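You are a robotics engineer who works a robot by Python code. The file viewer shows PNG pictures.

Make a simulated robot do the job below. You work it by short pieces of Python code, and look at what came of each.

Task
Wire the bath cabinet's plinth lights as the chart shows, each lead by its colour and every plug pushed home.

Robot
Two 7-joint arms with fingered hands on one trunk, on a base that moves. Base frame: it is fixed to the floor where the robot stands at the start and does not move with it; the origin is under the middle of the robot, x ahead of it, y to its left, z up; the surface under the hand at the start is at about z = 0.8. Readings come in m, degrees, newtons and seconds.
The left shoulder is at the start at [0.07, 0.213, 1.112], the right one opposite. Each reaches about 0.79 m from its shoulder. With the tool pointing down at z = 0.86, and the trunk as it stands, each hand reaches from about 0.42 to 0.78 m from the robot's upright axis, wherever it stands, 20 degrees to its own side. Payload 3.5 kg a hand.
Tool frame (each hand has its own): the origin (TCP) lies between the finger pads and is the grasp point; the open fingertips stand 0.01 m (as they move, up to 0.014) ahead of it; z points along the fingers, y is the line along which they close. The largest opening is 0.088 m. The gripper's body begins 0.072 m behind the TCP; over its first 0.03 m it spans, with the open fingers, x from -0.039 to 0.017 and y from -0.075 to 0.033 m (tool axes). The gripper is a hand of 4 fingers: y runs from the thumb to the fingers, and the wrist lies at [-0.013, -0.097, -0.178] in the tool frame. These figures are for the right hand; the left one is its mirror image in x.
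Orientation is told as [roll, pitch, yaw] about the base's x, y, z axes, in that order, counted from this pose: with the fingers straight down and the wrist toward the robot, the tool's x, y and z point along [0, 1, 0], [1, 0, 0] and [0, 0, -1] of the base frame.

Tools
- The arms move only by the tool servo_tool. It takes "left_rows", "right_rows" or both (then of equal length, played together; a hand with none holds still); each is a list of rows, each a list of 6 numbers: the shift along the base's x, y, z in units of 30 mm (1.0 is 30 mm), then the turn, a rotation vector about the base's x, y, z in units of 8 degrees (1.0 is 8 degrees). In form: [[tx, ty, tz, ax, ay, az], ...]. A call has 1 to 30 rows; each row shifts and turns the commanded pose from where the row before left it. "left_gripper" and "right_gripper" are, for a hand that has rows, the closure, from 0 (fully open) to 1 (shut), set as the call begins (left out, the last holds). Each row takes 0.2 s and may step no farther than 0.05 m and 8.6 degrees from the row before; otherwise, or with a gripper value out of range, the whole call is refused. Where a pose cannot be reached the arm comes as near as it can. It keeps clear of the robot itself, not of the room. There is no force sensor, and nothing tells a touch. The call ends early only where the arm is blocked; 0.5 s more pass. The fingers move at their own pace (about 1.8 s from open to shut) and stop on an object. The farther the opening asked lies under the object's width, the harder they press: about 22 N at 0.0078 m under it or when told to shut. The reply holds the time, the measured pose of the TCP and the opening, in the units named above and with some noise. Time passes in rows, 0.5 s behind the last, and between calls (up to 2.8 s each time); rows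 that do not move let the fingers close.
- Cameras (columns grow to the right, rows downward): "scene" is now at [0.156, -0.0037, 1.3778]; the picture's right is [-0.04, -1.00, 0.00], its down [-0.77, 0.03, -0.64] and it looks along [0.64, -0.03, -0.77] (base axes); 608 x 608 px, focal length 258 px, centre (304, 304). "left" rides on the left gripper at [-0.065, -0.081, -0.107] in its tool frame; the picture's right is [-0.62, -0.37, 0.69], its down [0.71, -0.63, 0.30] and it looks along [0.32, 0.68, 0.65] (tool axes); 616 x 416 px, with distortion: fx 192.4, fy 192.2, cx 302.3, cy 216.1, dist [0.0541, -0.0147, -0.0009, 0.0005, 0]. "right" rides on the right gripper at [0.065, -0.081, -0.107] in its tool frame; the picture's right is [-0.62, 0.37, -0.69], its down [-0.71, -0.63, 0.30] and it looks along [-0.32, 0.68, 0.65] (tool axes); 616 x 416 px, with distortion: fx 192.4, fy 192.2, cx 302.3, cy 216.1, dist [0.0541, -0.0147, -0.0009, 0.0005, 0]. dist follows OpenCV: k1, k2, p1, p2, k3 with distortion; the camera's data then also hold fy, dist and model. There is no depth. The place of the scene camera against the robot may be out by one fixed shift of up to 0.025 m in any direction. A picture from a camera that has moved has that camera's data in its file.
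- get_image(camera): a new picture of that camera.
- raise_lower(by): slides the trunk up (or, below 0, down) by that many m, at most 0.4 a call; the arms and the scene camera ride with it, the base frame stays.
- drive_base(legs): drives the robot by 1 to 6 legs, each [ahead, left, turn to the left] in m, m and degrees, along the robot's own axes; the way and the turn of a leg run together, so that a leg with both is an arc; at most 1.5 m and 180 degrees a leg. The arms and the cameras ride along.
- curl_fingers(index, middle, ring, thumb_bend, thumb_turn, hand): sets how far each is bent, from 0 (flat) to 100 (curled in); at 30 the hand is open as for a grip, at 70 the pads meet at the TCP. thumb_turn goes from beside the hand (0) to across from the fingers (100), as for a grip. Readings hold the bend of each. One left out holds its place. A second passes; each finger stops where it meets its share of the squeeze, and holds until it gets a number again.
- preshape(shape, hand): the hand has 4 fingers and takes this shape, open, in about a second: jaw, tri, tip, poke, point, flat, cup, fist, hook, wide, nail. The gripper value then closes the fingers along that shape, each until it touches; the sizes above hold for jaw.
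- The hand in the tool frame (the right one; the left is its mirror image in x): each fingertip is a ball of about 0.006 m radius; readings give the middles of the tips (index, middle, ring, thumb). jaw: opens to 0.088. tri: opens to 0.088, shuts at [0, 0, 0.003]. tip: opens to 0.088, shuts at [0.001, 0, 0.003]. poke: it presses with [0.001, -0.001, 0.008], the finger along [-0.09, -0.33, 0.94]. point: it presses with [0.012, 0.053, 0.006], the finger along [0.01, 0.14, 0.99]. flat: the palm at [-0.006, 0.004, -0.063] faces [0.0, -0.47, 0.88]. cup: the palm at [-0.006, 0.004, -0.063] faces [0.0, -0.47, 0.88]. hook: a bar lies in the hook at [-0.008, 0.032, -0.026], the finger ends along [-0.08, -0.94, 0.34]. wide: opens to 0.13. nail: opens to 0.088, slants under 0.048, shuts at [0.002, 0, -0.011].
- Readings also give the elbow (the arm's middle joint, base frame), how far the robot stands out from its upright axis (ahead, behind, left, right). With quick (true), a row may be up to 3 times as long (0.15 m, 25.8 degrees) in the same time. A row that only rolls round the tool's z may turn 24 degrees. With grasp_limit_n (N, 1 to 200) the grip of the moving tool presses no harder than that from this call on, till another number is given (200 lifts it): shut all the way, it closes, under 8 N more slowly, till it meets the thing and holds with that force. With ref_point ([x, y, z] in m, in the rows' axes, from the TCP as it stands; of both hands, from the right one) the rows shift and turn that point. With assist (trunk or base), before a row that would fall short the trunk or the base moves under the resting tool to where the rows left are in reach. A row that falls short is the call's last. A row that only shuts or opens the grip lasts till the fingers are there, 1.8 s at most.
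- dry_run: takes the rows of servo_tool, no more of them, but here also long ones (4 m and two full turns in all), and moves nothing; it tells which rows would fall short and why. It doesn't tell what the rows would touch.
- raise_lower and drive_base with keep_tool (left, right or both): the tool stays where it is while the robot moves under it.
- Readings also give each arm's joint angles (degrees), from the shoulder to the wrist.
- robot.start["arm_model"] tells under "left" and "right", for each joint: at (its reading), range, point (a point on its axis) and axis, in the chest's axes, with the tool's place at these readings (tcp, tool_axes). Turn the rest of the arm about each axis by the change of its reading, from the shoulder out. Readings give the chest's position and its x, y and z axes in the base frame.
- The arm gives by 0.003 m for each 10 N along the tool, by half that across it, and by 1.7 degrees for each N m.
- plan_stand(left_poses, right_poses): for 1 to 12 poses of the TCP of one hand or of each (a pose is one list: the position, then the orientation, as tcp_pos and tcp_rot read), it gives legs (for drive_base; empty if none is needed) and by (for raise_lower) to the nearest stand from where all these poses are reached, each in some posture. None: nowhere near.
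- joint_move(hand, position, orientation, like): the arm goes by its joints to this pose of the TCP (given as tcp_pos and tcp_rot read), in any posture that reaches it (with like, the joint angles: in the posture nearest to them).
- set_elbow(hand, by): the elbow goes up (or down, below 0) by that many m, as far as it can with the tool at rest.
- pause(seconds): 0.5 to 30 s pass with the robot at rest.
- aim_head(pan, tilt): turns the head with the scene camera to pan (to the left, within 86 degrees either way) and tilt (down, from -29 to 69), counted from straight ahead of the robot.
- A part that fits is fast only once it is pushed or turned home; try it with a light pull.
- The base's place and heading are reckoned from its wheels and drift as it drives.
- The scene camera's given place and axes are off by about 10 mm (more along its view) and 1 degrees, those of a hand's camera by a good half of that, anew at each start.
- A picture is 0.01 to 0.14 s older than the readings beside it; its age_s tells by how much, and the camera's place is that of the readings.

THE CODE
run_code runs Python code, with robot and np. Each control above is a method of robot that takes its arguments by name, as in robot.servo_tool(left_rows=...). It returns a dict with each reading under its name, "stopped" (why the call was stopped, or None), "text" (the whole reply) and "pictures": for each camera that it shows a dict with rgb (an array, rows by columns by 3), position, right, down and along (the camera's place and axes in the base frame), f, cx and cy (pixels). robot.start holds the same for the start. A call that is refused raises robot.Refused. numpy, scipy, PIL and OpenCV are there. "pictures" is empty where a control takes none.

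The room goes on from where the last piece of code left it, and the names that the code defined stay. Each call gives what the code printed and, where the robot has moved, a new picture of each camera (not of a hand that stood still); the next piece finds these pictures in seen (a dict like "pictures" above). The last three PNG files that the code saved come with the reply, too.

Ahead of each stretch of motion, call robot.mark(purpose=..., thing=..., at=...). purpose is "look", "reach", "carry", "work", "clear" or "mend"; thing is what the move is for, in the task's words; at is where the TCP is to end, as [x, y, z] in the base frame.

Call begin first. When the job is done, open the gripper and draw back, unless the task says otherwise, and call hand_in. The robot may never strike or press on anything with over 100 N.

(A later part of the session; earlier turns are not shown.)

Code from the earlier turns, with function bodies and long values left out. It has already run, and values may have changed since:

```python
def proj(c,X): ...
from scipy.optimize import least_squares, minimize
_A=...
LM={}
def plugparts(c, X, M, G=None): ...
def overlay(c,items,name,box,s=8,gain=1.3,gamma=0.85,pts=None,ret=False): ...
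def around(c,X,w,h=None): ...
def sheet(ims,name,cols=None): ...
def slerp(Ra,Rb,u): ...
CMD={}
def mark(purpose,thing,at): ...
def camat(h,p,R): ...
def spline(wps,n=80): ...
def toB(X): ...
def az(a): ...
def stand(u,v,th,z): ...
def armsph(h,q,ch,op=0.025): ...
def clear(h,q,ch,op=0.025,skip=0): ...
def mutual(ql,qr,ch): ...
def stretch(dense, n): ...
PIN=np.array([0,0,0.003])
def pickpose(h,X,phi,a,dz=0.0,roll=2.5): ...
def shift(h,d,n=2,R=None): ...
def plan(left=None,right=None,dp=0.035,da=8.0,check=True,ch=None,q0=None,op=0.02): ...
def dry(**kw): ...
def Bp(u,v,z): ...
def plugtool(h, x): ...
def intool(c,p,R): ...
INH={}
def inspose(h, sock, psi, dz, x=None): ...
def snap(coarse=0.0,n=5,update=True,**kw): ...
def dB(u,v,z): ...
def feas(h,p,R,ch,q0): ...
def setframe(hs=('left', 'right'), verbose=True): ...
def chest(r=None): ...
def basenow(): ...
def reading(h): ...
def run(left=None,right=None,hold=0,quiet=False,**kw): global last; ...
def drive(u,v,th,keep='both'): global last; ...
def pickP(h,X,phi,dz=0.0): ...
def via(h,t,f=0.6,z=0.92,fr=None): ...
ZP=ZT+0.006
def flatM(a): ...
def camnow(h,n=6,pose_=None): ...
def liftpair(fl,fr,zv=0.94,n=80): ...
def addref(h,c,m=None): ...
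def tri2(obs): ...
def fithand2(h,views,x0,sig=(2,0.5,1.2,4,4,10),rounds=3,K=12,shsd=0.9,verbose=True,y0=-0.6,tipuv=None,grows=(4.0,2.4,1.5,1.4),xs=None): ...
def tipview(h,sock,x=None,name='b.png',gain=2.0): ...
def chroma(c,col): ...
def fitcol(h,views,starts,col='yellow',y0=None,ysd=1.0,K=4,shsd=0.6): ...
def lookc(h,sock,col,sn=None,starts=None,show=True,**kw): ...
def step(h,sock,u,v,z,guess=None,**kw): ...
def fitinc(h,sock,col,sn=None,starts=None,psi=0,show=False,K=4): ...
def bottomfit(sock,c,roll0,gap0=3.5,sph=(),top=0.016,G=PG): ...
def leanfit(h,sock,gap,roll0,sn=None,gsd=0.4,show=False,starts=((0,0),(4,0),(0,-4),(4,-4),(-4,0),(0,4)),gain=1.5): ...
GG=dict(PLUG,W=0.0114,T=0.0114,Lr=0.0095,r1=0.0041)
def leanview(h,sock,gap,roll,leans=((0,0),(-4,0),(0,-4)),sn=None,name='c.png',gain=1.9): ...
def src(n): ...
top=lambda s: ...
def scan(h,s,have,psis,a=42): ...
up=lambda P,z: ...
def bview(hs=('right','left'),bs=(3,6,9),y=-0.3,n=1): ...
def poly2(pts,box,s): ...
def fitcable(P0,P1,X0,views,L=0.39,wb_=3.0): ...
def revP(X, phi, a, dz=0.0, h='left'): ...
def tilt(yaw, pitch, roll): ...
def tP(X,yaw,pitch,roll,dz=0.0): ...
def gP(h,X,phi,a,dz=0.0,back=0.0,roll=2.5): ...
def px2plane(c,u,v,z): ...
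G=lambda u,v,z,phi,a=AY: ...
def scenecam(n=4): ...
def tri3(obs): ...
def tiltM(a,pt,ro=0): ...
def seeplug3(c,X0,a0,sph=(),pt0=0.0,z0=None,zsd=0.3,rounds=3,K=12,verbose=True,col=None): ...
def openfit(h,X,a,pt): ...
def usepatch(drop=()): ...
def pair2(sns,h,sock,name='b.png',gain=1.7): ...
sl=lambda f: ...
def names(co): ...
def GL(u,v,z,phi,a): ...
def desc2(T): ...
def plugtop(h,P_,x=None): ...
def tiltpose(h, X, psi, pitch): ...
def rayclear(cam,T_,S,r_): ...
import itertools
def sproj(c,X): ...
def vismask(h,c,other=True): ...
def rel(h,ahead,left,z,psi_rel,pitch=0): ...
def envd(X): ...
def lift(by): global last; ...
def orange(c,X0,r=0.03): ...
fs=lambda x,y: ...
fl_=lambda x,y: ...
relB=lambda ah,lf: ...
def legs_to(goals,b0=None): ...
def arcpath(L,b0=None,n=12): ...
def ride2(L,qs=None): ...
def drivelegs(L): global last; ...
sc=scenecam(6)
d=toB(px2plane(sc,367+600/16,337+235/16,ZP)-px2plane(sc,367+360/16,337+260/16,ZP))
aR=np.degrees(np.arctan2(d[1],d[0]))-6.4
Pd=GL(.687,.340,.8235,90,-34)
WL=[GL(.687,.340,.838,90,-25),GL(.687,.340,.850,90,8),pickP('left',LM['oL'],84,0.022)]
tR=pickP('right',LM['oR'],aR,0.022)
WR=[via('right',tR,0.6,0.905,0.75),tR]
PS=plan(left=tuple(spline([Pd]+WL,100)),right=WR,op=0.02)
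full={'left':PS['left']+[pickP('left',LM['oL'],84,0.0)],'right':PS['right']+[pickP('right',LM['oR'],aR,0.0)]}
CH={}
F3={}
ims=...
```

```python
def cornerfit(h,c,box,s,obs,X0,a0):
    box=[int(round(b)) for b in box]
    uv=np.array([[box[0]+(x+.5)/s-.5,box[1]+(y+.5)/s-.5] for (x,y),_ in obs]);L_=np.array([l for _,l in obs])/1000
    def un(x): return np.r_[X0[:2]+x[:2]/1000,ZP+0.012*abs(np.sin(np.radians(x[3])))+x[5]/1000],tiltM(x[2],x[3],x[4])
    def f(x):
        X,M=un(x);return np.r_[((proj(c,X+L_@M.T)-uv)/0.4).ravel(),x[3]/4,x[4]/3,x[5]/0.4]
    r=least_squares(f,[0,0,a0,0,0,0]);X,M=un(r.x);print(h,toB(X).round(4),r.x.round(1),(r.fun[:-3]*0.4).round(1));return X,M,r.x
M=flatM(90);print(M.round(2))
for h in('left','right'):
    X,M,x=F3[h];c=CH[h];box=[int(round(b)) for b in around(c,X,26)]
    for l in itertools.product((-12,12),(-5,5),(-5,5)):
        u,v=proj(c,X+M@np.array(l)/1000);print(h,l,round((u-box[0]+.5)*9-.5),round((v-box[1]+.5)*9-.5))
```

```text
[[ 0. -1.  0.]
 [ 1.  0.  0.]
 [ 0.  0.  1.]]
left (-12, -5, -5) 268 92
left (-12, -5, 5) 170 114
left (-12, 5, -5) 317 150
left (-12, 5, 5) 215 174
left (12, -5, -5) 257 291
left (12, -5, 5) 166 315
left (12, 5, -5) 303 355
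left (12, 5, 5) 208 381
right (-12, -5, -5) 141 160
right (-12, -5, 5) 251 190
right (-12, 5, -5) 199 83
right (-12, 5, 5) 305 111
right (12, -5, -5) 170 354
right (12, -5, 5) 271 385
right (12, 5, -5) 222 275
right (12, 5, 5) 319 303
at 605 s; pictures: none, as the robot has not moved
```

```python
w=5.0
obsL=[((170,112),(-12,-w,w)),((319,154),(-12,w,-w)),((213,178),(-12,w,w)),((311,335),(12,w,-w)),((214,360),(12,w,w)),((172,290),(12,-w,w)),((245,368),(19.5,0,0))]
obsR=[((139,642-468),(-12,-w,-w)),((258,668-468),(-12,-w,w)),((300,592-468),(-12,w,w)),((174,818-468),(12,-w,-w)),((273,845-468),(12,-w,w)),((247,853-468),(19.5,0,0))]
ims=[];F4={}
for h,obs,a0 in(('left',obsL,90),('right',obsR,-93)):
    X,M,x=F3[h];c=CH[h];b=around(c,X,26);F4[h]=cornerfit(h,c,b,9,obs,X,a0)
    ims+=[overlay(c,[],'',b,9,gain=1.3,gamma=0.7,ret=True),overlay(c,[plugparts(c,*F4[h][:2],GG)],'',b,9,gain=1.3,gamma=0.7,ret=True)]
sheet(ims,'a.png',2)
```

```text
left [0.6853 0.3447 0.8186] [-0.3 -1.6 91.4 -1.3  0.3 -0.1] [ 0.1 -0.3 -0.1 -0.3 -0.   0.2 -0.1  0.1 -0.   0.5  0.4  0.1 -0.4 -0.4]
right [ 0.6529 -0.0997  0.8181] [  0.4  -1.2 -93.3   0.   -1.4  -0.3] [ 0.4 -0.1 -0.3  0.2  0.4 -0.6 -0.4  0.6 -0.1  0.8  0.3 -0.9]
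at 605 s; pictures: a.png
```

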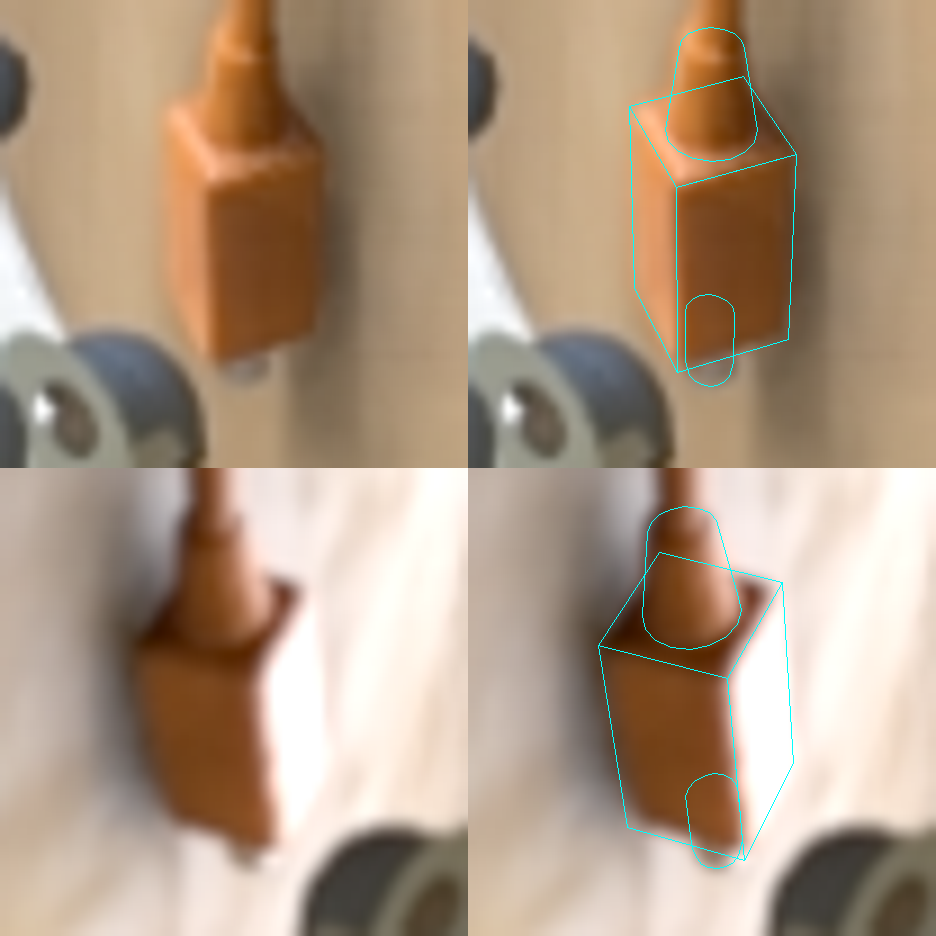

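```python
XL_=np.r_[F4['left'][0][:2],ZP];XR_=np.r_[(F4['right'][0][:2]*2+F3['right'][0][:2])/3,ZP]
T={'left':pickpose('left',XL_-az(91)*0.0004,89.5,41,0.0005),'right':pickpose('right',XR_,-93.5,42,0.0008)}
PS=desc2(T)
if dry(**PS):
    mark('reach','orange lead',T['right'][0])
    run(**PS)
    expect({'left':(XL_,91.4),'right':(XR_,-94)})
```

```text
left go [  1.9   3.2 -20.6] turn 5.7
right go [ -1.    1.  -20.6] turn 4.0
every row is in reach
left cmd B [0.6859 0.3373 0.8212] read-cmd [1.2 0.5 1.3] rot [-0.1  0.2  0.1] tips [[0.0, 17.9, 4.2], [1.3, -18.9, 2.7]] q [116, -16, 34, 105, 74, 10, 14]
right cmd B [ 0.6523 -0.0923  0.8214] read-cmd [-1.7  2.1 -0.2] rot [ 0.1 -0.3 -0. ] tips [[0.1, 18.6, 2.5], [-0.8, -17.3, 2.7]] q [120, -12, 23, 128, 69, 27, 26]
t 606.6
left read-cmd B [1.1 0.6 1.3]
right read-cmd B [-1.9  1.9 -0.2]
at 607 s; pictures: scene, right, left, a.png
```

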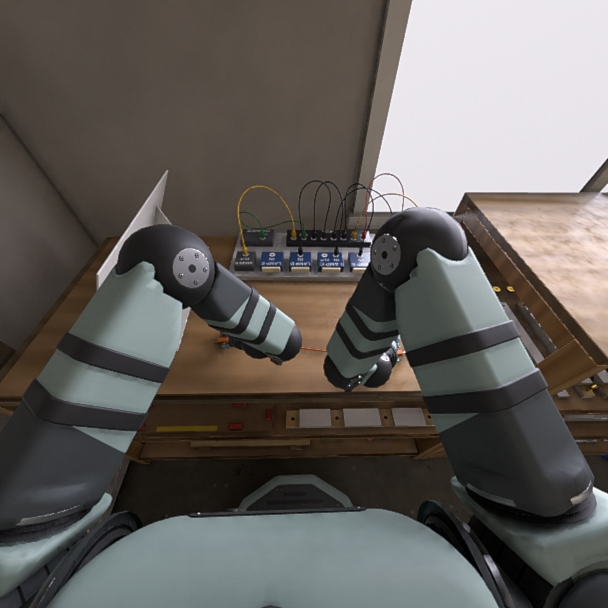

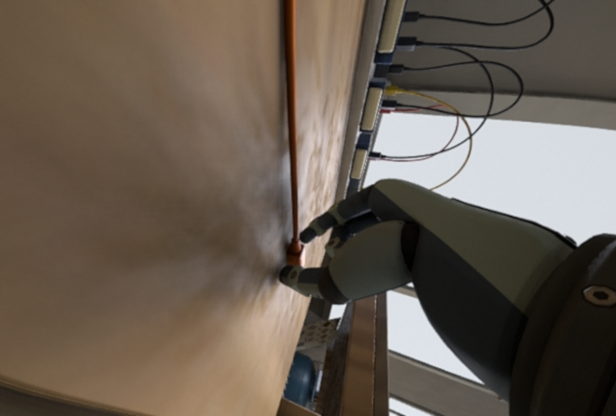

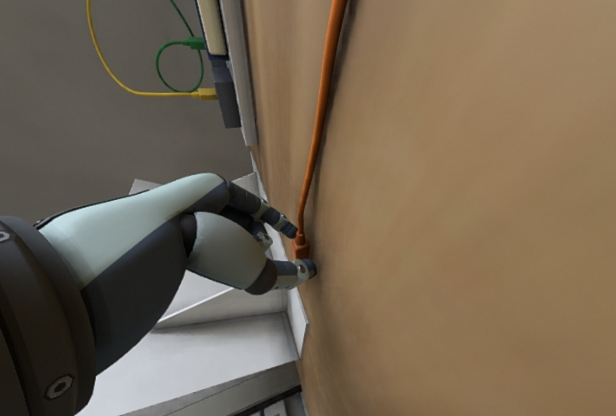

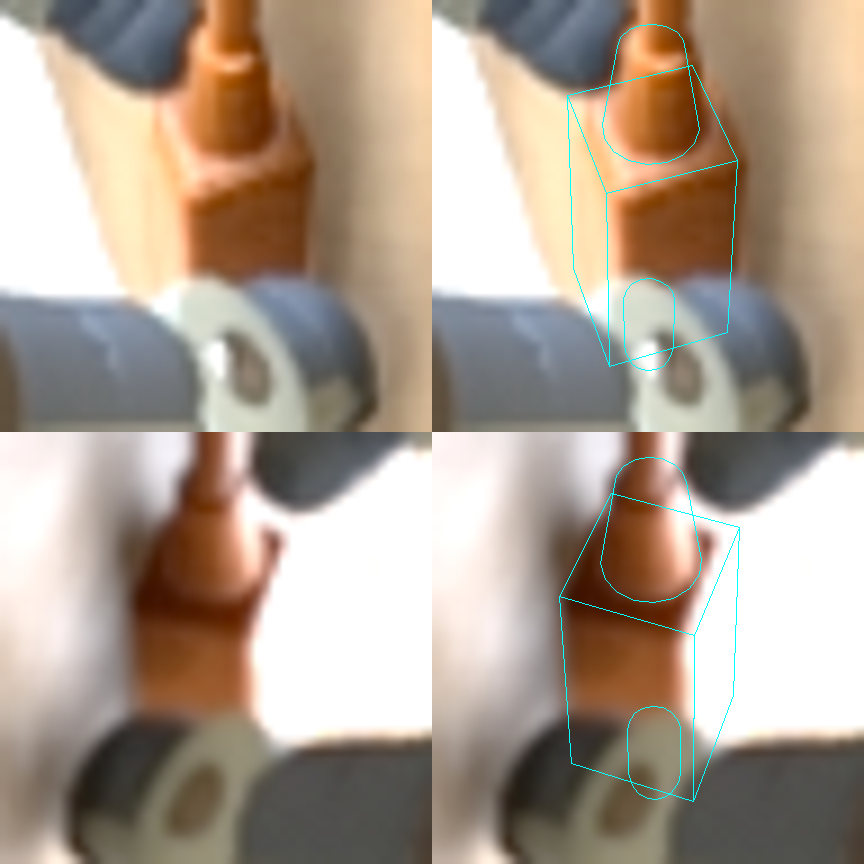

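```python
run(left=shift('left',dB(-0.5,-1.6,-0.9),1),right=shift('right',dB(0.7,-0.5,0.2),1),quiet=True)
run(hold=3,left_gripper=1,right_gripper=1,grasp_limit_n=10)
bview()
```

```text
t 607.3
left cmd B [0.6854 0.3357 0.8203] read-cmd [1.5 1.  1.7] rot [0.1 0.  0.1] tips [[-1.2, 8.8, 4.3], [0.4, -9.8, 3.5]] q [116, -16, 34, 105, 74, 10, 15]
right cmd B [ 0.653  -0.0928  0.8216] read-cmd [-2.1  1.8  0.8] rot [ 0.1 -0.3 -0. ] tips [[1.2, 7.5, 3.1], [-0.1, -12.9, 1.6]] q [120, -11, 22, 128, 69, 27, 26]
t 609.3
at 609 s; pictures: scene, right, left, a.png
```

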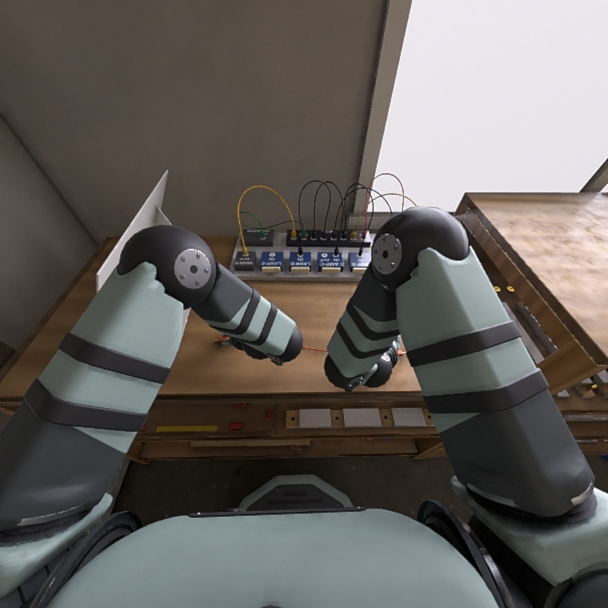

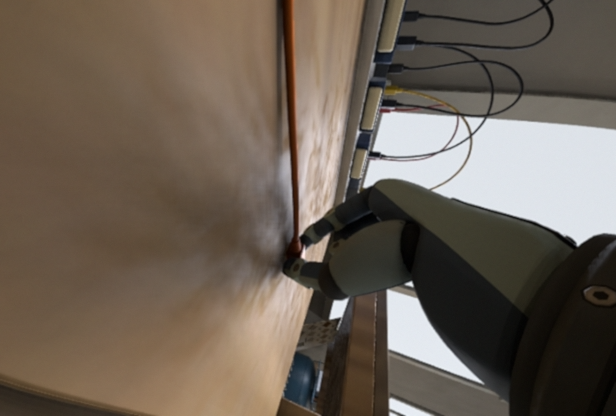

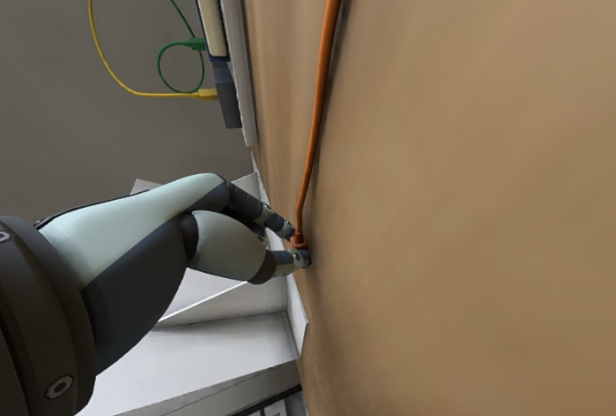

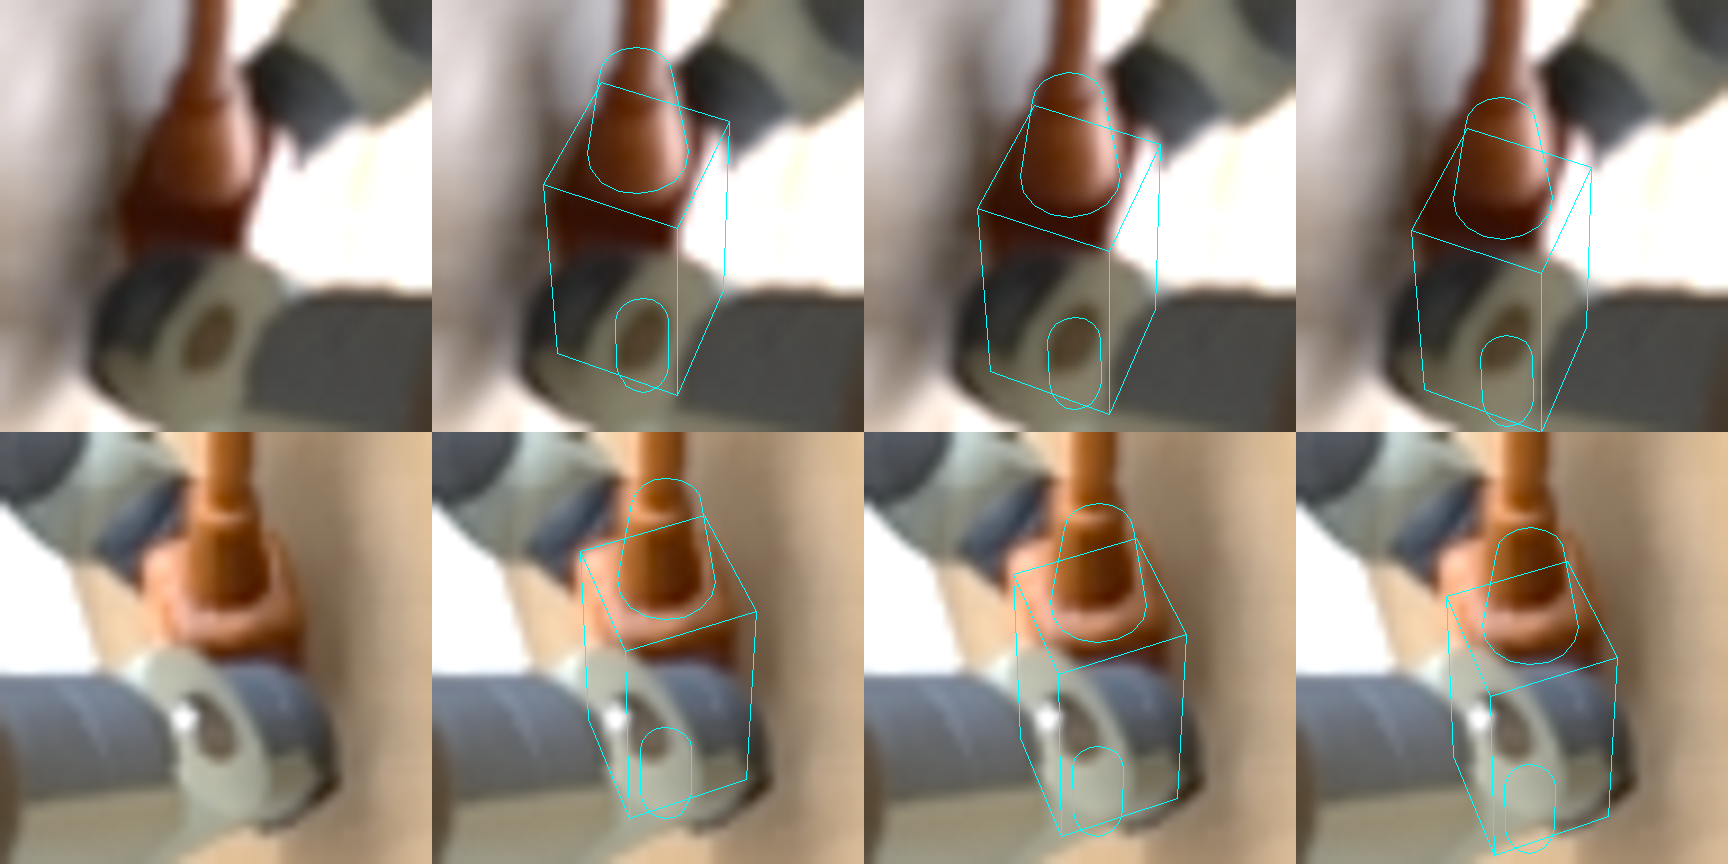

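```python
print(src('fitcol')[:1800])
ims=[]
for h in('right','left'):
    f=np.array(last[h+'_fingertips']);y0=(f[0,1]+f[3,1])*500
    c=camnow(h,10);v=intool(c,*CMD[h]);out=[]
    for b_ in(1.5,3,5):
        x,Vs=fithand2(h,[v],np.array([3.5,y0,0.7,42,0,0]),sig=(2.5,0.7,1.5,5,3,10),y0=y0,xs=np.array([b_,y0,0.7,42,0,0]),verbose=False,grows=(3.0,2.0,1.5,1.4));out.append((fithand2.cost,x));print(h,round(y0,1),round(fithand2.cost),x.round(1))
    x=min(out,key=lambda o:o[0])[1];INH[h]=x
    b_=around(v,PIN,24);ims+=[overlay(v,[],'',b_,9,gain=1.5,gamma=0.7,ret=True),overlay(v,[plugparts(v,*plugtool(h,x),GG)],'',b_,9,gain=1.5,gamma=0.7,ret=True)]
sheet(ims,'a.png',2)
```

```text
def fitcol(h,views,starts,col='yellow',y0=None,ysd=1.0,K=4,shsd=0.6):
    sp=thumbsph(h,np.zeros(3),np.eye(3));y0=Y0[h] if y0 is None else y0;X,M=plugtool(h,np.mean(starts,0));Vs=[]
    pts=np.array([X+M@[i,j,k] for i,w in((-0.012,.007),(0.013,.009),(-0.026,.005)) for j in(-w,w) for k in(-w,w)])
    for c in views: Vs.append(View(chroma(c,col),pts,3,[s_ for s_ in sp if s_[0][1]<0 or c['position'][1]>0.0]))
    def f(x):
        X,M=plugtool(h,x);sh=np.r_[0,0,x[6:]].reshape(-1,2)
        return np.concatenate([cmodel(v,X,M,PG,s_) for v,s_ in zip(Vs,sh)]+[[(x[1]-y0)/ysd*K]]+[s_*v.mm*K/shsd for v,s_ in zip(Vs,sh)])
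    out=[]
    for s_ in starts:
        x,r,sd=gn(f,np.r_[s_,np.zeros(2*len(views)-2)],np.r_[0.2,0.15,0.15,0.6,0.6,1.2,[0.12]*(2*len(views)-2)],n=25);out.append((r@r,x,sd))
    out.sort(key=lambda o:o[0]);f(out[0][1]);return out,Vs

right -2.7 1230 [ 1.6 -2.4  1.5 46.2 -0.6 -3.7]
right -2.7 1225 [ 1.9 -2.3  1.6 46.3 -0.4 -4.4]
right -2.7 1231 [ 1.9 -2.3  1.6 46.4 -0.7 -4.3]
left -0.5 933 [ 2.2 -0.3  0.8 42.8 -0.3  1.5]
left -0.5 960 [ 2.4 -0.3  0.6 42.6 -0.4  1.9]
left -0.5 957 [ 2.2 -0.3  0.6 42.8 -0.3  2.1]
at 609 s; pictures: a.png
```

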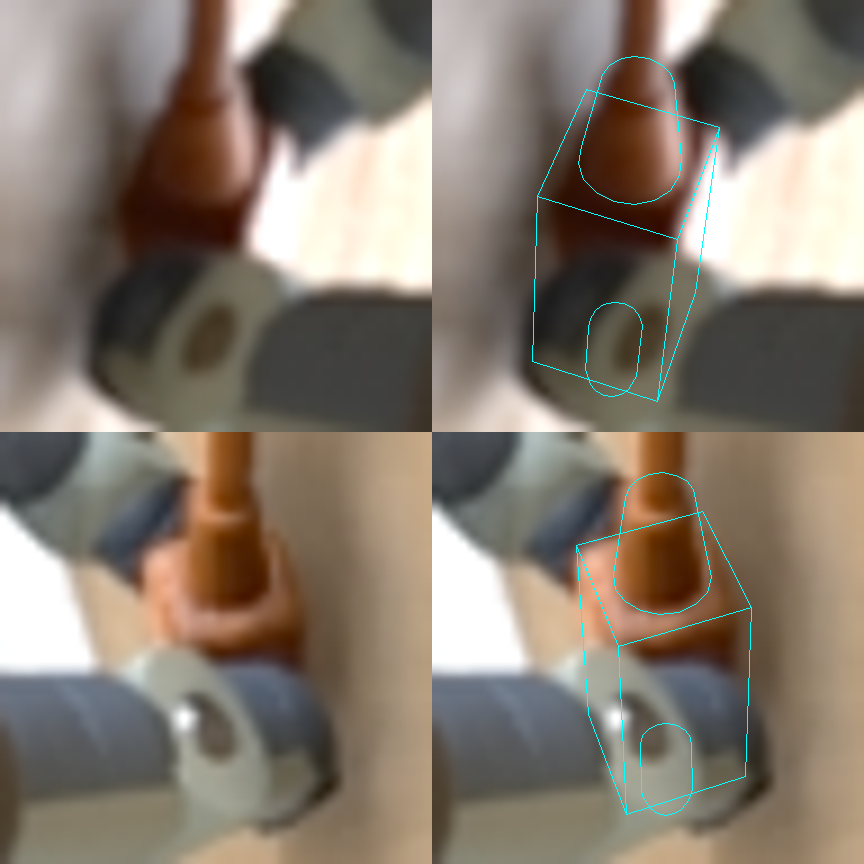

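```python
INH['right']=np.array([2.0,-2.4,1.4,45,-0.4,-3.]);INH['left']=np.array([2.3,-0.4,0.7,42.7,-0.3,1.7])
scan('right','Co',[],range(-20,60,5));scan('left','E',[],range(-60,30,5));scan('left','Co',[],range(-60,30,10));scan('right','E',[],range(-20,70,10))
insgrid('right','Co',[0,12,24],np.arange(0.09,0.24,0.035),range(0,30,5),u=0.238,q0=np.array([110,5,20,70,50,5,85.]))
insgrid('left','E',[-10,-25,-40],np.arange(0.09,0.24,0.035),range(0,30,5),u=0.238,q0=np.array([100,0,55,55,35,20,30.]))
```

```text
right Co [] a 42 -20:-2D11 -15:1D11 -10:6D11 -5:12Ci0 0:10Ci2 5:8Ci2 10:6Ci2 15:5Ci2 20:3Ci2 25:2Ci2 30:0Ci4 35:-3Ci4 40:-6Ci4 45:-8Ci4 50:-9Ci4 55:-7Ci4
left E [] a 42 -60:12yR9 -55:15yR8 -50:18yR8 -45:22yR8 -40:26yR8 -35:30yR8 -30:35yR8 -25:39yR4 -20:42yR4 -15:40D11 -10:32D11 -5:25D11 0:17D11 5:9D11 10:2D11 15:-6D11 20:-13D11 25:-17D11
left Co [] a 42 -60:6D8 -50:12D8 -40:17Ci1 -30:15Ci1 -20:13Ci1 -10:12Ci1 0:10Ci3 10:7Ci3 20:-3B11
right E [] a 42 -20:10yR11 -10:19yR11 0:30yR11 10:42yR11 20:43D4 30:38D4 40:29D8 50:22D8 60:11D9
right Co psis [0, 12, 24]
     th             0             5            10            15            20            25
v  0.09 |   .   3   3 |   .   4   7 |   7   5  11 |   .  11  16 |   7  16  22 |  15  21  28
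v  0.12 |   .   3   7 |   6   4  11 |   .  11  15 |   7  15  21 |  14  21  27 |  15  23  33
v  0.16 |   5   3  10 |   6  10  14 |   3  14  19 |  12  19  25 |  17  26  31 |  16  26  37
v  0.20 |   7   8  13 |   3  13  17 |  12  18  24 |  18  24  30 |  19  29  35 |  19  29  41
v  0.23 |   7  11  16 |   7  16  22 |  16  22  28 |  21  29  34 |  21  32  39 |  21  32  44
left E psis [-10, -25, -40]
     th             0             5            10            15            20            25
v  0.09 |  16  29  38 |   7  21  29 |   3  11  20 |   .   3  10 |   .   .   . |   .   .   .
v  0.12 |   7  24  33 |   4  15  24 |   .   4  15 |   .   .   5 |   .   .   . |   .   .   .
v  0.16 |   5  17  28 |   3   8  19 |   .   3  10 |   .   .   3 |   .   .   . |   .   .   .
v  0.20 |   3  10  22 |   .   4  13 |   .   .   4 |   .   .   . |   .   .   . |   .   .   .
v  0.23 |   .   3  16 |   .   3   7 |   .   .   3 |   .   .   . |   .   .   . |   .   .   .
at 609 s; pictures: none, as the robot has not moved
```

```python
rgR=_A['right'][5];print(rgR.T)
def best(h,P_,ch,seeds):
    o=[feas(h,*P_,ch,np.array(s,float)) for s in seeds];o=[a for a in o if a[0]]
    return max(o,key=lambda a:a[2]) if o else (False,np.zeros(7),-1)
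sr=[[110,5,20,70,50,5,85],[105,-5,30,60,60,0,80],[115,0,5,70,40,5,100]];sl=[[100,0,55,55,35,20,30],[95,-5,70,55,45,30,10]]
for st in[basenow(),(0.238,0.13,7,1.097),(0.238,0.15,6,1.097),(0.238,0.15,10,1.097),(0.238,0.13,10,1.097)]:
    ch=stand(*st);print(np.round(st,3))
    for ps in(10,16,22):
        b_=best('right',inspose('right','Co',ps,-0.016),ch,sr);print('   Co',ps,b_[1].round(0),round(b_[2]))
    for ps in(-40,-50):
        b_=best('left',inspose('left','E',ps,-0.016),ch,sl);print('   E',ps,b_[1].round(0),round(b_[2]),clear('left',b_[1],ch,skip=9))
```

```text
[[ -66.  -21. -147.    2.  -84.  -98. -172.]
 [ 170.  147.  147.  144.   84.   98.  172.]]
[0.208 0.155 1.637 1.096]
   Co 10 [ 77. -12. 115.  12.   9.  62. -32.] 9
   Co 16 [ 82. -10.  97.  12.  36.  49.  -4.] 10
   Co 22 [ 86. -12.  64.  12.  48.  22.  23.] 9
   E -40 [88.  2. 69. 38. 32. 24. 10.] 23 (0.02, 'mods', 9)
   E -50 [89.  7. 66. 41. 25. 15.  3.] 28 (0.02, 'mods', 9)
[0.238 0.13  7.    1.097]
   Co 10 [ 89. -17.  36.  18.  66.   6.  59.] 4
   Co 16 [ 98. -11.  31.  43.  60.   7.  70.] 10
   Co 22 [104.  -9.  25.  54.  51.   8.  74.] 12
   E -40 [90.  3. 69. 48. 32. 27. 11.] 24 (0.02, 'mods', 9)
   E -50 [90.  7. 66. 50. 24. 18.  3.] 28 (0.02, 'mods', 9)
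[0.238 0.15  6.    1.097]
   Co 10 [ 93. -14.  31.  30.  64.   4.  67.] 7
   Co 16 [100. -10.  28.  47.  57.   7.  72.] 11
   Co 22 [105.  -7.  25.  56.  49.   9.  73.] 14
   E -40 [89.  2. 69. 47. 33. 28. 12.] 23 (0.02, 'mods', 9)
   E -50 [90.  6. 67. 50. 25. 20.  4.] 27 (0.02, 'mods', 9)
[ 0.238  0.15  10.     1.097]
   Co 10 [100.  -8.  27.  46.  63.   4.  77.] 13
   Co 16 [104.  -5.  25.  56.  56.   8.  79.] 16
   Co 22 [107.  -2.  24.  64.  50.  12.  76.] 19
   E -40 [87. -7. 69. 36. 32. 24.  8.] 14 (0.02, 'mods', 9)
   E -50 [88. -2. 67. 40. 25. 15.  2.] 19 (0.02, 'mods', 9)
[ 0.238  0.13  10.     1.097]
   Co 10 [ 97. -11.  27.  38.  64.   2.  74.] 10
   Co 16 [102.  -8.  25.  52.  57.   5.  78.] 13
   Co 22 [106.  -4.  25.  60.  52.  10.  76.] 17
   E -40 [88. -3. 69. 40. 31. 24.  8.] 18 (0.02, 'mods', 9)
   E -50 [89.  1. 67. 42. 24. 15.  1.] 22 (0.02, 'mods', 9)
at 609 s; pictures: none, as the robot has not moved
```

```python
goal=(0.238,0.148,10,1.096);chg=stand(*goal)
PR=inspose('right','Co',14,-0.008);PRh=inspose('right','Co',14,0.0045)
_,qrh,m_=feas('right',*PRh,chg,np.array([104,-5,25,56,56,8,79.]));print(qrh.round(0),m_,cabclear('right',*PR,allk=True)[:3])
S1,r1=handsph2('right',*PRh,0.008);S2,r2=armsph('right',qrh,chg,0.008);S=np.vstack([S1,S2[-16:]]);rr=np.r_[r1,r2[-16:]]
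Sp=np.array([LM[k]+[0,0,z] for k in('D',) for z in(0.005,0.015,0.025,0.035)]);S=np.vstack([S,Sp]);rr=np.r_[rr,np.full(len(Sp),0.007)]
res=[]
for u,v,z,ps,pt in itertools.product((0.90,0.93,0.95),(0.22,0.25,0.28,0.31),(0.892,),(-85,-70,-55,-40),(0,15,30)):
    PL=tiltpose('left',Bp(u,v,z),ps,pt);cam=camat('left',*PL);px=proj(cam,LM['Co'])
    if not(330<px[0]<580 and 20<px[1]<385): continue
    vis=rayclear(cam,LM['Co']+[0,0,0.004],S,rr).min()
    cc=cabclear('left',*PL)[0]
    if cc<0.015 or vis<0: continue
    ok,ql,ml=feas('left',*PL,chg,np.array([100,20,55,70,20,20,10.]))
    if not ok: continue
    E=elast(plugtop('right',PR),plugtop('left',PL))
    res.append((round(float(np.linalg.norm(cam['position']-LM['Co'])),3),round(float(vis),3),(u,v,z,ps,pt),round(ml),mutual(ql,qrh,chg),clear('left',ql,chg)[:2],cc,px.round(0).tolist(),toB(cam['position']).round(2).tolist(),cabclear('right',*PR,cab={'n':E[3:]},skip=3)[0]))
res.sort(key=lambda r:r[0])
for r_ in [r_ for r_ in res if r_[4]>0.012 and r_[5][0]>0.015][:25]: print(r_)
print(len(res))
```

```text
[106.  -6.  26.  55.  59.   5.  78.] 14.93950751891127 [(0.001, 'Ci', 2), (0.03, 'D', 11), (0.07, 'B', 4)]
(0.235, 0.008, (0.95, 0.25, 0.892, -40, 0), 24, 0.02, (0.03, 'mods'), 0.037, [567.0, 357.0], [0.87, 0.2, 1.01], 0.018)
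(0.236, 0.008, (0.95, 0.22, 0.892, -55, 0), 26, 0.015, (0.03, 'mods'), 0.048, [481.0, 280.0], [0.86, 0.2, 1.01], 0.019)
(0.251, 0.01, (0.95, 0.25, 0.892, -40, 15), 31, 0.029, (0.02, 'mods'), 0.04, [515.0, 377.0], [0.85, 0.22, 1.0], 0.018)
(0.252, 0.009, (0.95, 0.22, 0.892, -70, 0), 27, 0.033, (0.03, 'mods'), 0.035, [449.0, 243.0], [0.86, 0.22, 1.01], 0.019)
(0.252, 0.01, (0.95, 0.22, 0.892, -55, 15), 32, 0.028, (0.02, 'mods'), 0.044, [447.0, 304.0], [0.84, 0.22, 1.0], 0.019)
(0.253, 0.009, (0.95, 0.25, 0.892, -55, 0), 29, 0.038, (0.03, 'mods'), 0.028, [523.0, 288.0], [0.86, 0.23, 1.01], 0.018)
(0.258, 0.013, (0.93, 0.22, 0.892, -40, 30), 31, 0.016, (0.018, 'mods'), 0.073, [432.0, 349.0], [0.8, 0.21, 0.98], 0.018)
(0.262, 0.01, (0.93, 0.22, 0.892, -70, 0), 31, 0.021, (0.03, 'mods'), 0.051, [438.0, 229.0], [0.84, 0.22, 1.01], 0.019)
(0.263, 0.011, (0.93, 0.25, 0.892, -40, 15), 34, 0.02, (0.026, 'mods'), 0.057, [506.0, 351.0], [0.83, 0.22, 1.0], 0.017)
(0.264, 0.011, (0.93, 0.22, 0.892, -55, 15), 34, 0.018, (0.022, 'mods'), 0.06, [440.0, 286.0], [0.82, 0.22, 1.0], 0.019)
(0.264, 0.01, (0.93, 0.25, 0.892, -55, 0), 32, 0.026, (0.03, 'mods'), 0.045, [510.0, 268.0], [0.84, 0.23, 1.01], 0.018)
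(0.266, 0.01, (0.95, 0.22, 0.892, -85, 0), 22, 0.055, (0.03, 'mods'), 0.022, [418.0, 218.0], [0.86, 0.24, 1.01], 0.019)
(0.268, 0.011, (0.95, 0.22, 0.892, -70, 15), 32, 0.054, (0.02, 'mods'), 0.033, [422.0, 268.0], [0.85, 0.25, 1.0], 0.019)
(0.271, 0.01, (0.95, 0.25, 0.892, -70, 0), 30, 0.056, (0.022, 'chart'), 0.018, [479.0, 243.0], [0.86, 0.25, 1.01], 0.018)
(0.271, 0.011, (0.95, 0.25, 0.892, -55, 15), 35, 0.052, (0.02, 'chart'), 0.028, [479.0, 315.0], [0.84, 0.25, 1.0], 0.018)
(0.273, 0.01, (0.95, 0.28, 0.892, -55, 0), 33, 0.061, (0.023, 'chart'), 0.017, [568.0, 297.0], [0.86, 0.26, 1.01], 0.017)
(0.275, 0.01, (0.93, 0.22, 0.892, -85, 0), 29, 0.042, (0.024, 'chart'), 0.037, [406.0, 207.0], [0.84, 0.24, 1.01], 0.019)
(0.276, 0.013, (0.93, 0.25, 0.892, -40, 30), 34, 0.038, (0.018, 'mods'), 0.056, [463.0, 372.0], [0.8, 0.24, 0.98], 0.017)
(0.279, 0.013, (0.9, 0.22, 0.892, -40, 30), 33, 0.014, (0.032, 'mods'), 0.097, [426.0, 324.0], [0.77, 0.21, 0.98], 0.018)
(0.279, 0.011, (0.93, 0.22, 0.892, -70, 15), 36, 0.044, (0.016, 'chart'), 0.047, [413.0, 255.0], [0.83, 0.25, 1.0], 0.019)
(0.281, 0.011, (0.93, 0.28, 0.892, -40, 15), 38, 0.044, (0.023, 'chart'), 0.042, [549.0, 375.0], [0.83, 0.25, 1.0], 0.016)
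(0.281, 0.011, (0.95, 0.22, 0.892, -85, 15), 24, 0.082, (0.02, 'mods'), 0.016, [397.0, 242.0], [0.86, 0.27, 1.0], 0.019)
(0.283, 0.01, (0.93, 0.28, 0.892, -55, 0), 36, 0.05, (0.019, 'chart'), 0.037, [551.0, 275.0], [0.84, 0.26, 1.01], 0.017)
(0.291, 0.012, (0.93, 0.22, 0.892, -85, 15), 32, 0.073, (0.02, 'mods'), 0.033, [387.0, 232.0], [0.84, 0.27, 1.0], 0.019)
(0.296, 0.014, (0.9, 0.22, 0.892, -55, 30), 39, 0.04, (0.031, 'mods'), 0.085, [402.0, 287.0], [0.78, 0.24, 0.98], 0.018)
106
at 609 s; pictures: none, as the robot has not moved
```

```python
FL=tiltpose('left',Bp(0.94,0.24,0.897),-54,0);FRr=inspose('right',Bp(0.925,0.055,0.858),16,0.022)
fl,fr=carried(FL,goal),carried(FRr,goal);print(toB(fl[0]).round(3),toB(fr[0]).round(3))
PS=plan(**liftpair(fl,fr),op=0.012)
qs={h:plan.Q[h][-1] for h in plan.Q};ride(goal,qs);dry(**PS)
print([round(float(np.linalg.norm(a[0]-b[0])),3) for a,b in zip(PS['left'],PS['right'])])
print([mutual(a,b,chest()) for a,b in zip(plan.Q['left'],plan.Q['right'])])
```

```text
[0.915 0.147 0.901] [ 0.871 -0.04   0.906]
left rows 16 ikerr [0.    0.001] clear (0.025, 'table', 3, 1) end (0.04, 'mods', 7) q [103, 6, 51, 66, 21, 16, 19] min [103, -16, 33, 66, 21, 10, 14] max [130, 13, 52, 113, 74, 16, 19]
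right rows 16 ikerr [0.    0.001] clear (0.027, 'table', 3, 1) end (0.08, 'mods', 2) q [117, 1, 32, 81, 64, 15, 87] min [117, -11, 22, 81, 64, 14, 24] max [135, 4, 32, 131, 68, 27, 87]
left cables (0.044, 'D', 0, 16)
right cables (0.095, 'B', 0, 16)
mutual (0.01, 0)
 ride left (0.037, 'mods', 0, np.float64(0.0)) (0.039, 'D', 0) end B [0.94  0.243 0.903]
 ride right (0.041, 'mods', 0, np.float64(0.88)) (0.042, 'Ci', 0) end B [0.923 0.052 0.907]
every row is in reach
[0.43, 0.429, 0.428, 0.424, 0.416, 0.406, 0.394, 0.379, 0.361, 0.341, 0.319, 0.296, 0.271, 0.246, 0.223, 0.201, 0.192]
[0.01, 0.014, 0.034, 0.053, 0.07, 0.085, 0.098, 0.107, 0.101, 0.094, 0.087, 0.08, 0.072, 0.065, 0.058, 0.055, 0.054]
at 609 s; pictures: scene
```

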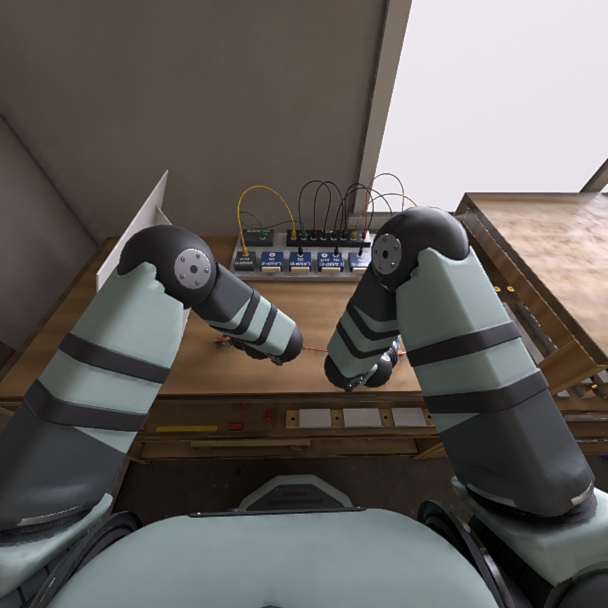

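```python
mark('carry','orange lead',FRr[0])
r=run(**PS)
if not r['stopped']:
    drive(*goal[:3],keep=None)
    sn=snap(0.014,n=6,ps=0.006,rs=0.8)
    sn=snap(0.003,n=8);setframe()
    x,xe=lookm('right',None,gain=1.3)
```

```text
left cmd B [0.9149 0.1465 0.9013] read-cmd [-1.4  0.9  2.1] rot [ 0.2  0.1 -0.2] tips [[-1.2, 8.8, 4.3], [1.2, -10.7, 3.0]] q [105, 6, 50, 68, 21, 17, 21]
right cmd B [ 0.871  -0.0399  0.9056] read-cmd [ 0.3  3.1 -0.8] rot [-0.  -0.2  0. ] tips [[1.2, 7.5, 3.1], [-0.9, -12.6, 2.2]] q [118, 0, 31, 83, 64, 14, 89]
t 613.0
drive [ 0.029 -0.01 ] 8.4 t 615.3 stopped None [0.235 0.146 9.937 1.097]
  left moved [32.2 94.9  1.1] [0.2 0.  8.2] q [105.0, 6.1, 50.3, 68.6, 21.3, 17.3, 20.6]
  right moved [61.7 89.  -0.2] [-0.1 -0.1  8.5] q [117.6, 0.4, 31.2, 82.6, 63.9, 14.5, 88.9]
left loc d [ 0.2 -0.1 -0.5] [0.03 0.05 0.22] sd [0.71 0.33 0.88] E Co dt dn+1 en-1 rms 0.02
right loc d [ 1.2  1.1 -1.6] [0.12 0.13 0.02] sd [0.58 0.73 0.87] Co dt cot cin+1 dn-1 dn+1 rms 0.05
left loc d [-0. -0.  0.] [0.01 0.   0.  ] sd [0.42 0.25 0.51] E Co dt dn+1 en-1 rms 0.02
right loc d [ 0. -0. -0.] [0.01 0.01 0.  ] sd [0.33 0.32 0.51] Co dt cot cin+1 dn-1 dn+1 rms 0.05
frame yaw -1.36 off at hands [[-0.1, -19.6, -0.1], [-5.2, -19.9, 1.0]] base [ 0.236  0.145 10.061  1.097]
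edge fit [ 1.6 -2.2  0.7 41.9 -0.  -3. ] [-16.7  -2.2  18.9] y0 -2.6
  cost 1462 edge 177 [ 2.  -2.   1.2 43.1  0.1 -6.9] tip [-16.4  -2.   19.9]
  cost 1523 edge 176 [ 2.1 -1.9  1.3 43.5  0.6 -7.1] tip [-16.2  -1.7  20.2]
  cost 1526 edge 177 [ 2.3 -1.8  1.3 43.5  0.7 -6.5] tip [-16.3  -1.5  20.3]
  cost 1890 edge 162 [ 2.2 -1.7  1.2 45.5  0.2 -6.1] tip [-15.8  -1.6  20.7]
at 616 s; pictures: scene, right, left, a.png
```

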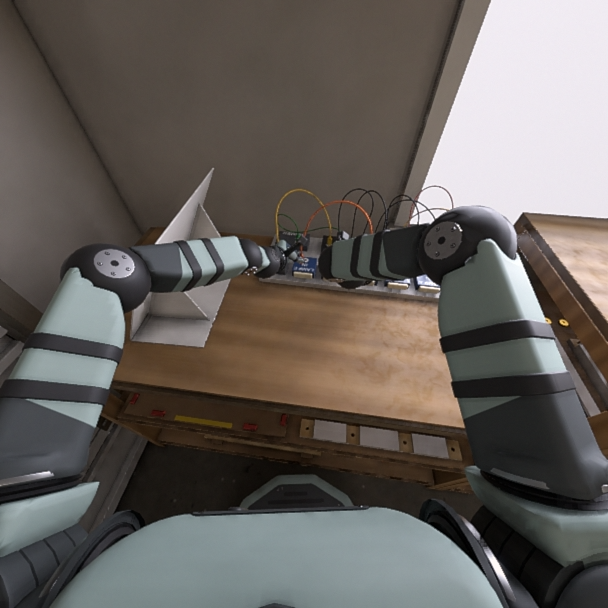

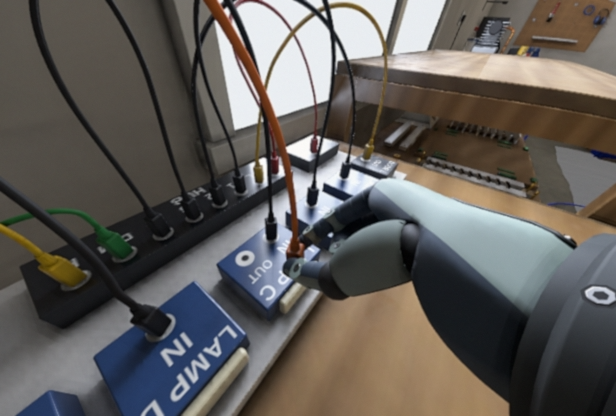

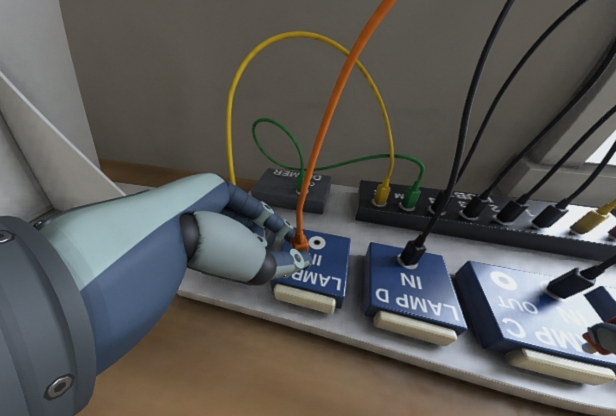

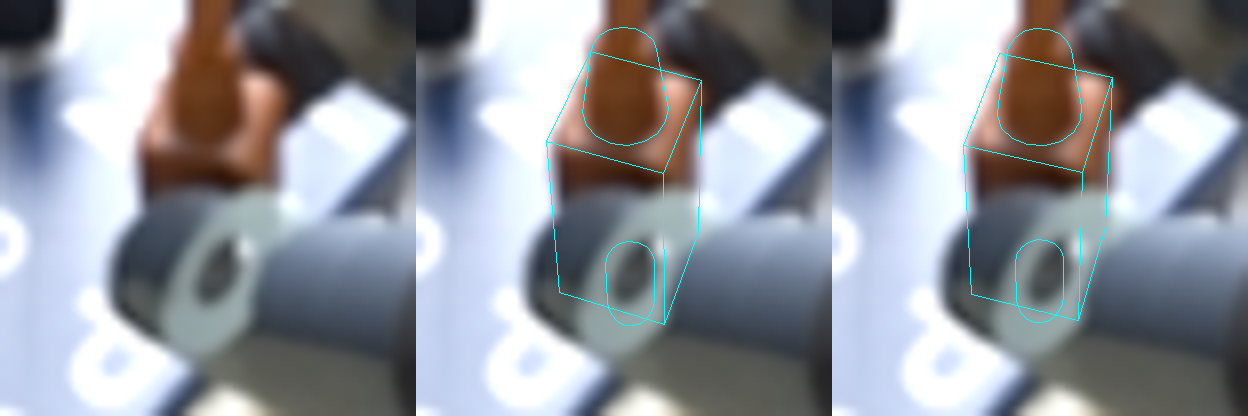

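```python
INH['right']=np.array([2.0,-2.1,1.0,42.7,0.1,-5.5])
for h in sn: addref(h,sn[h]['c'],sn[h]['m'])
PSI=11
W=[inspose('right',Bp(0.96,0.068,0.858),12,0.020),inspose('right','Co',PSI,0.013)]
PS=plan(right=W,op=0.008,dp=0.02)
full=PS['right']+[inspose('right','Co',PSI,-0.002),inspose('right','Co',PSI,-0.02)]
if dry(right=full):
    mark('carry','orange lead',W[-1][0])
    run(**PS,only='right')
    sn=snap(0.004,n=10)
    x,xe=lookm('right','Co',gain=1.3);tipview('right','Co',x,gain=1.2)
```

```text
right rows 4 ikerr [0.    0.002] clear (0.03, 'mods', 7, 4) end (0.03, 'mods', 7) q [106, -7, 27, 54, 62, 6, 81] min [106, -7, 27, 54, 62, 6, 81] max [117, 0, 31, 81, 64, 14, 88]
right cables (0.007, 'Ci', 2, 4)
mutual (0.014, 4)
every row is in reach
left cmd B [0.9366 0.2443 0.902 ] read-cmd [ 0.4  0.7 -0.6] rot [-0.  -0.1 -0.1] tips [[-1.2, 8.8, 4.3], [1.2, -10.7, 3.0]] q [105, 6, 50, 69, 21, 17, 21]
right cmd B [0.9782 0.0652 0.8966] read-cmd [0.5 0.3 1.3] rot [-0.1 -0.3  0.2] tips [[1.2, 7.5, 3.1], [-0.9, -12.6, 2.2]] q [107, -6, 28, 56, 62, 7, 82]
t 617.0
left loc d [-0.2 -0.   0.2] [-0.01  0.01 -0.01] sd [0.26 0.23 0.42] E dt cit dn-1 dn+1 en-1 dimmern-1 dimmern+1 dimmerm rms 0.03
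right loc d [-0.1  0.9  0.4] [0.01 0.01 0.03] sd [0.4  0.38 0.98] dt cin+1 dn-1 rms 0.21
edge fit [ 2.5 -2.   0.7 40.3 -3.  -4.4] [-17.8  -3.2  19.1] y0 -2.6
  cost 3503 edge 324 [ 2.5 -1.8  0.9 41.4 -1.2 -8. ] tip [-17.4  -2.3  19.6]
  cost 3677 edge 282 [ 2.7 -1.7  1.5 42.9  1.3 -9.4] tip [-16.8  -1.1  20.6]
  cost 3745 edge 288 [ 2.2 -1.9  1.2 43.1  0.6 -8.3] tip [-16.5  -1.6  20.1]
  cost 3943 edge 254 [ 2.1 -1.3  1.8 45.6  4.  -7.8] tip [-15.2   0.4  21.1]
edge tip-socket (u,v,z) mm [-1.58  1.81 12.9 ] lean deg [-2.9  2.5]
fit tip-socket (u,v,z) mm [-0.78  1.05 12.84] lean deg [-1.5  1. ]
at 617 s; pictures: scene, right, a.png, b.png
```

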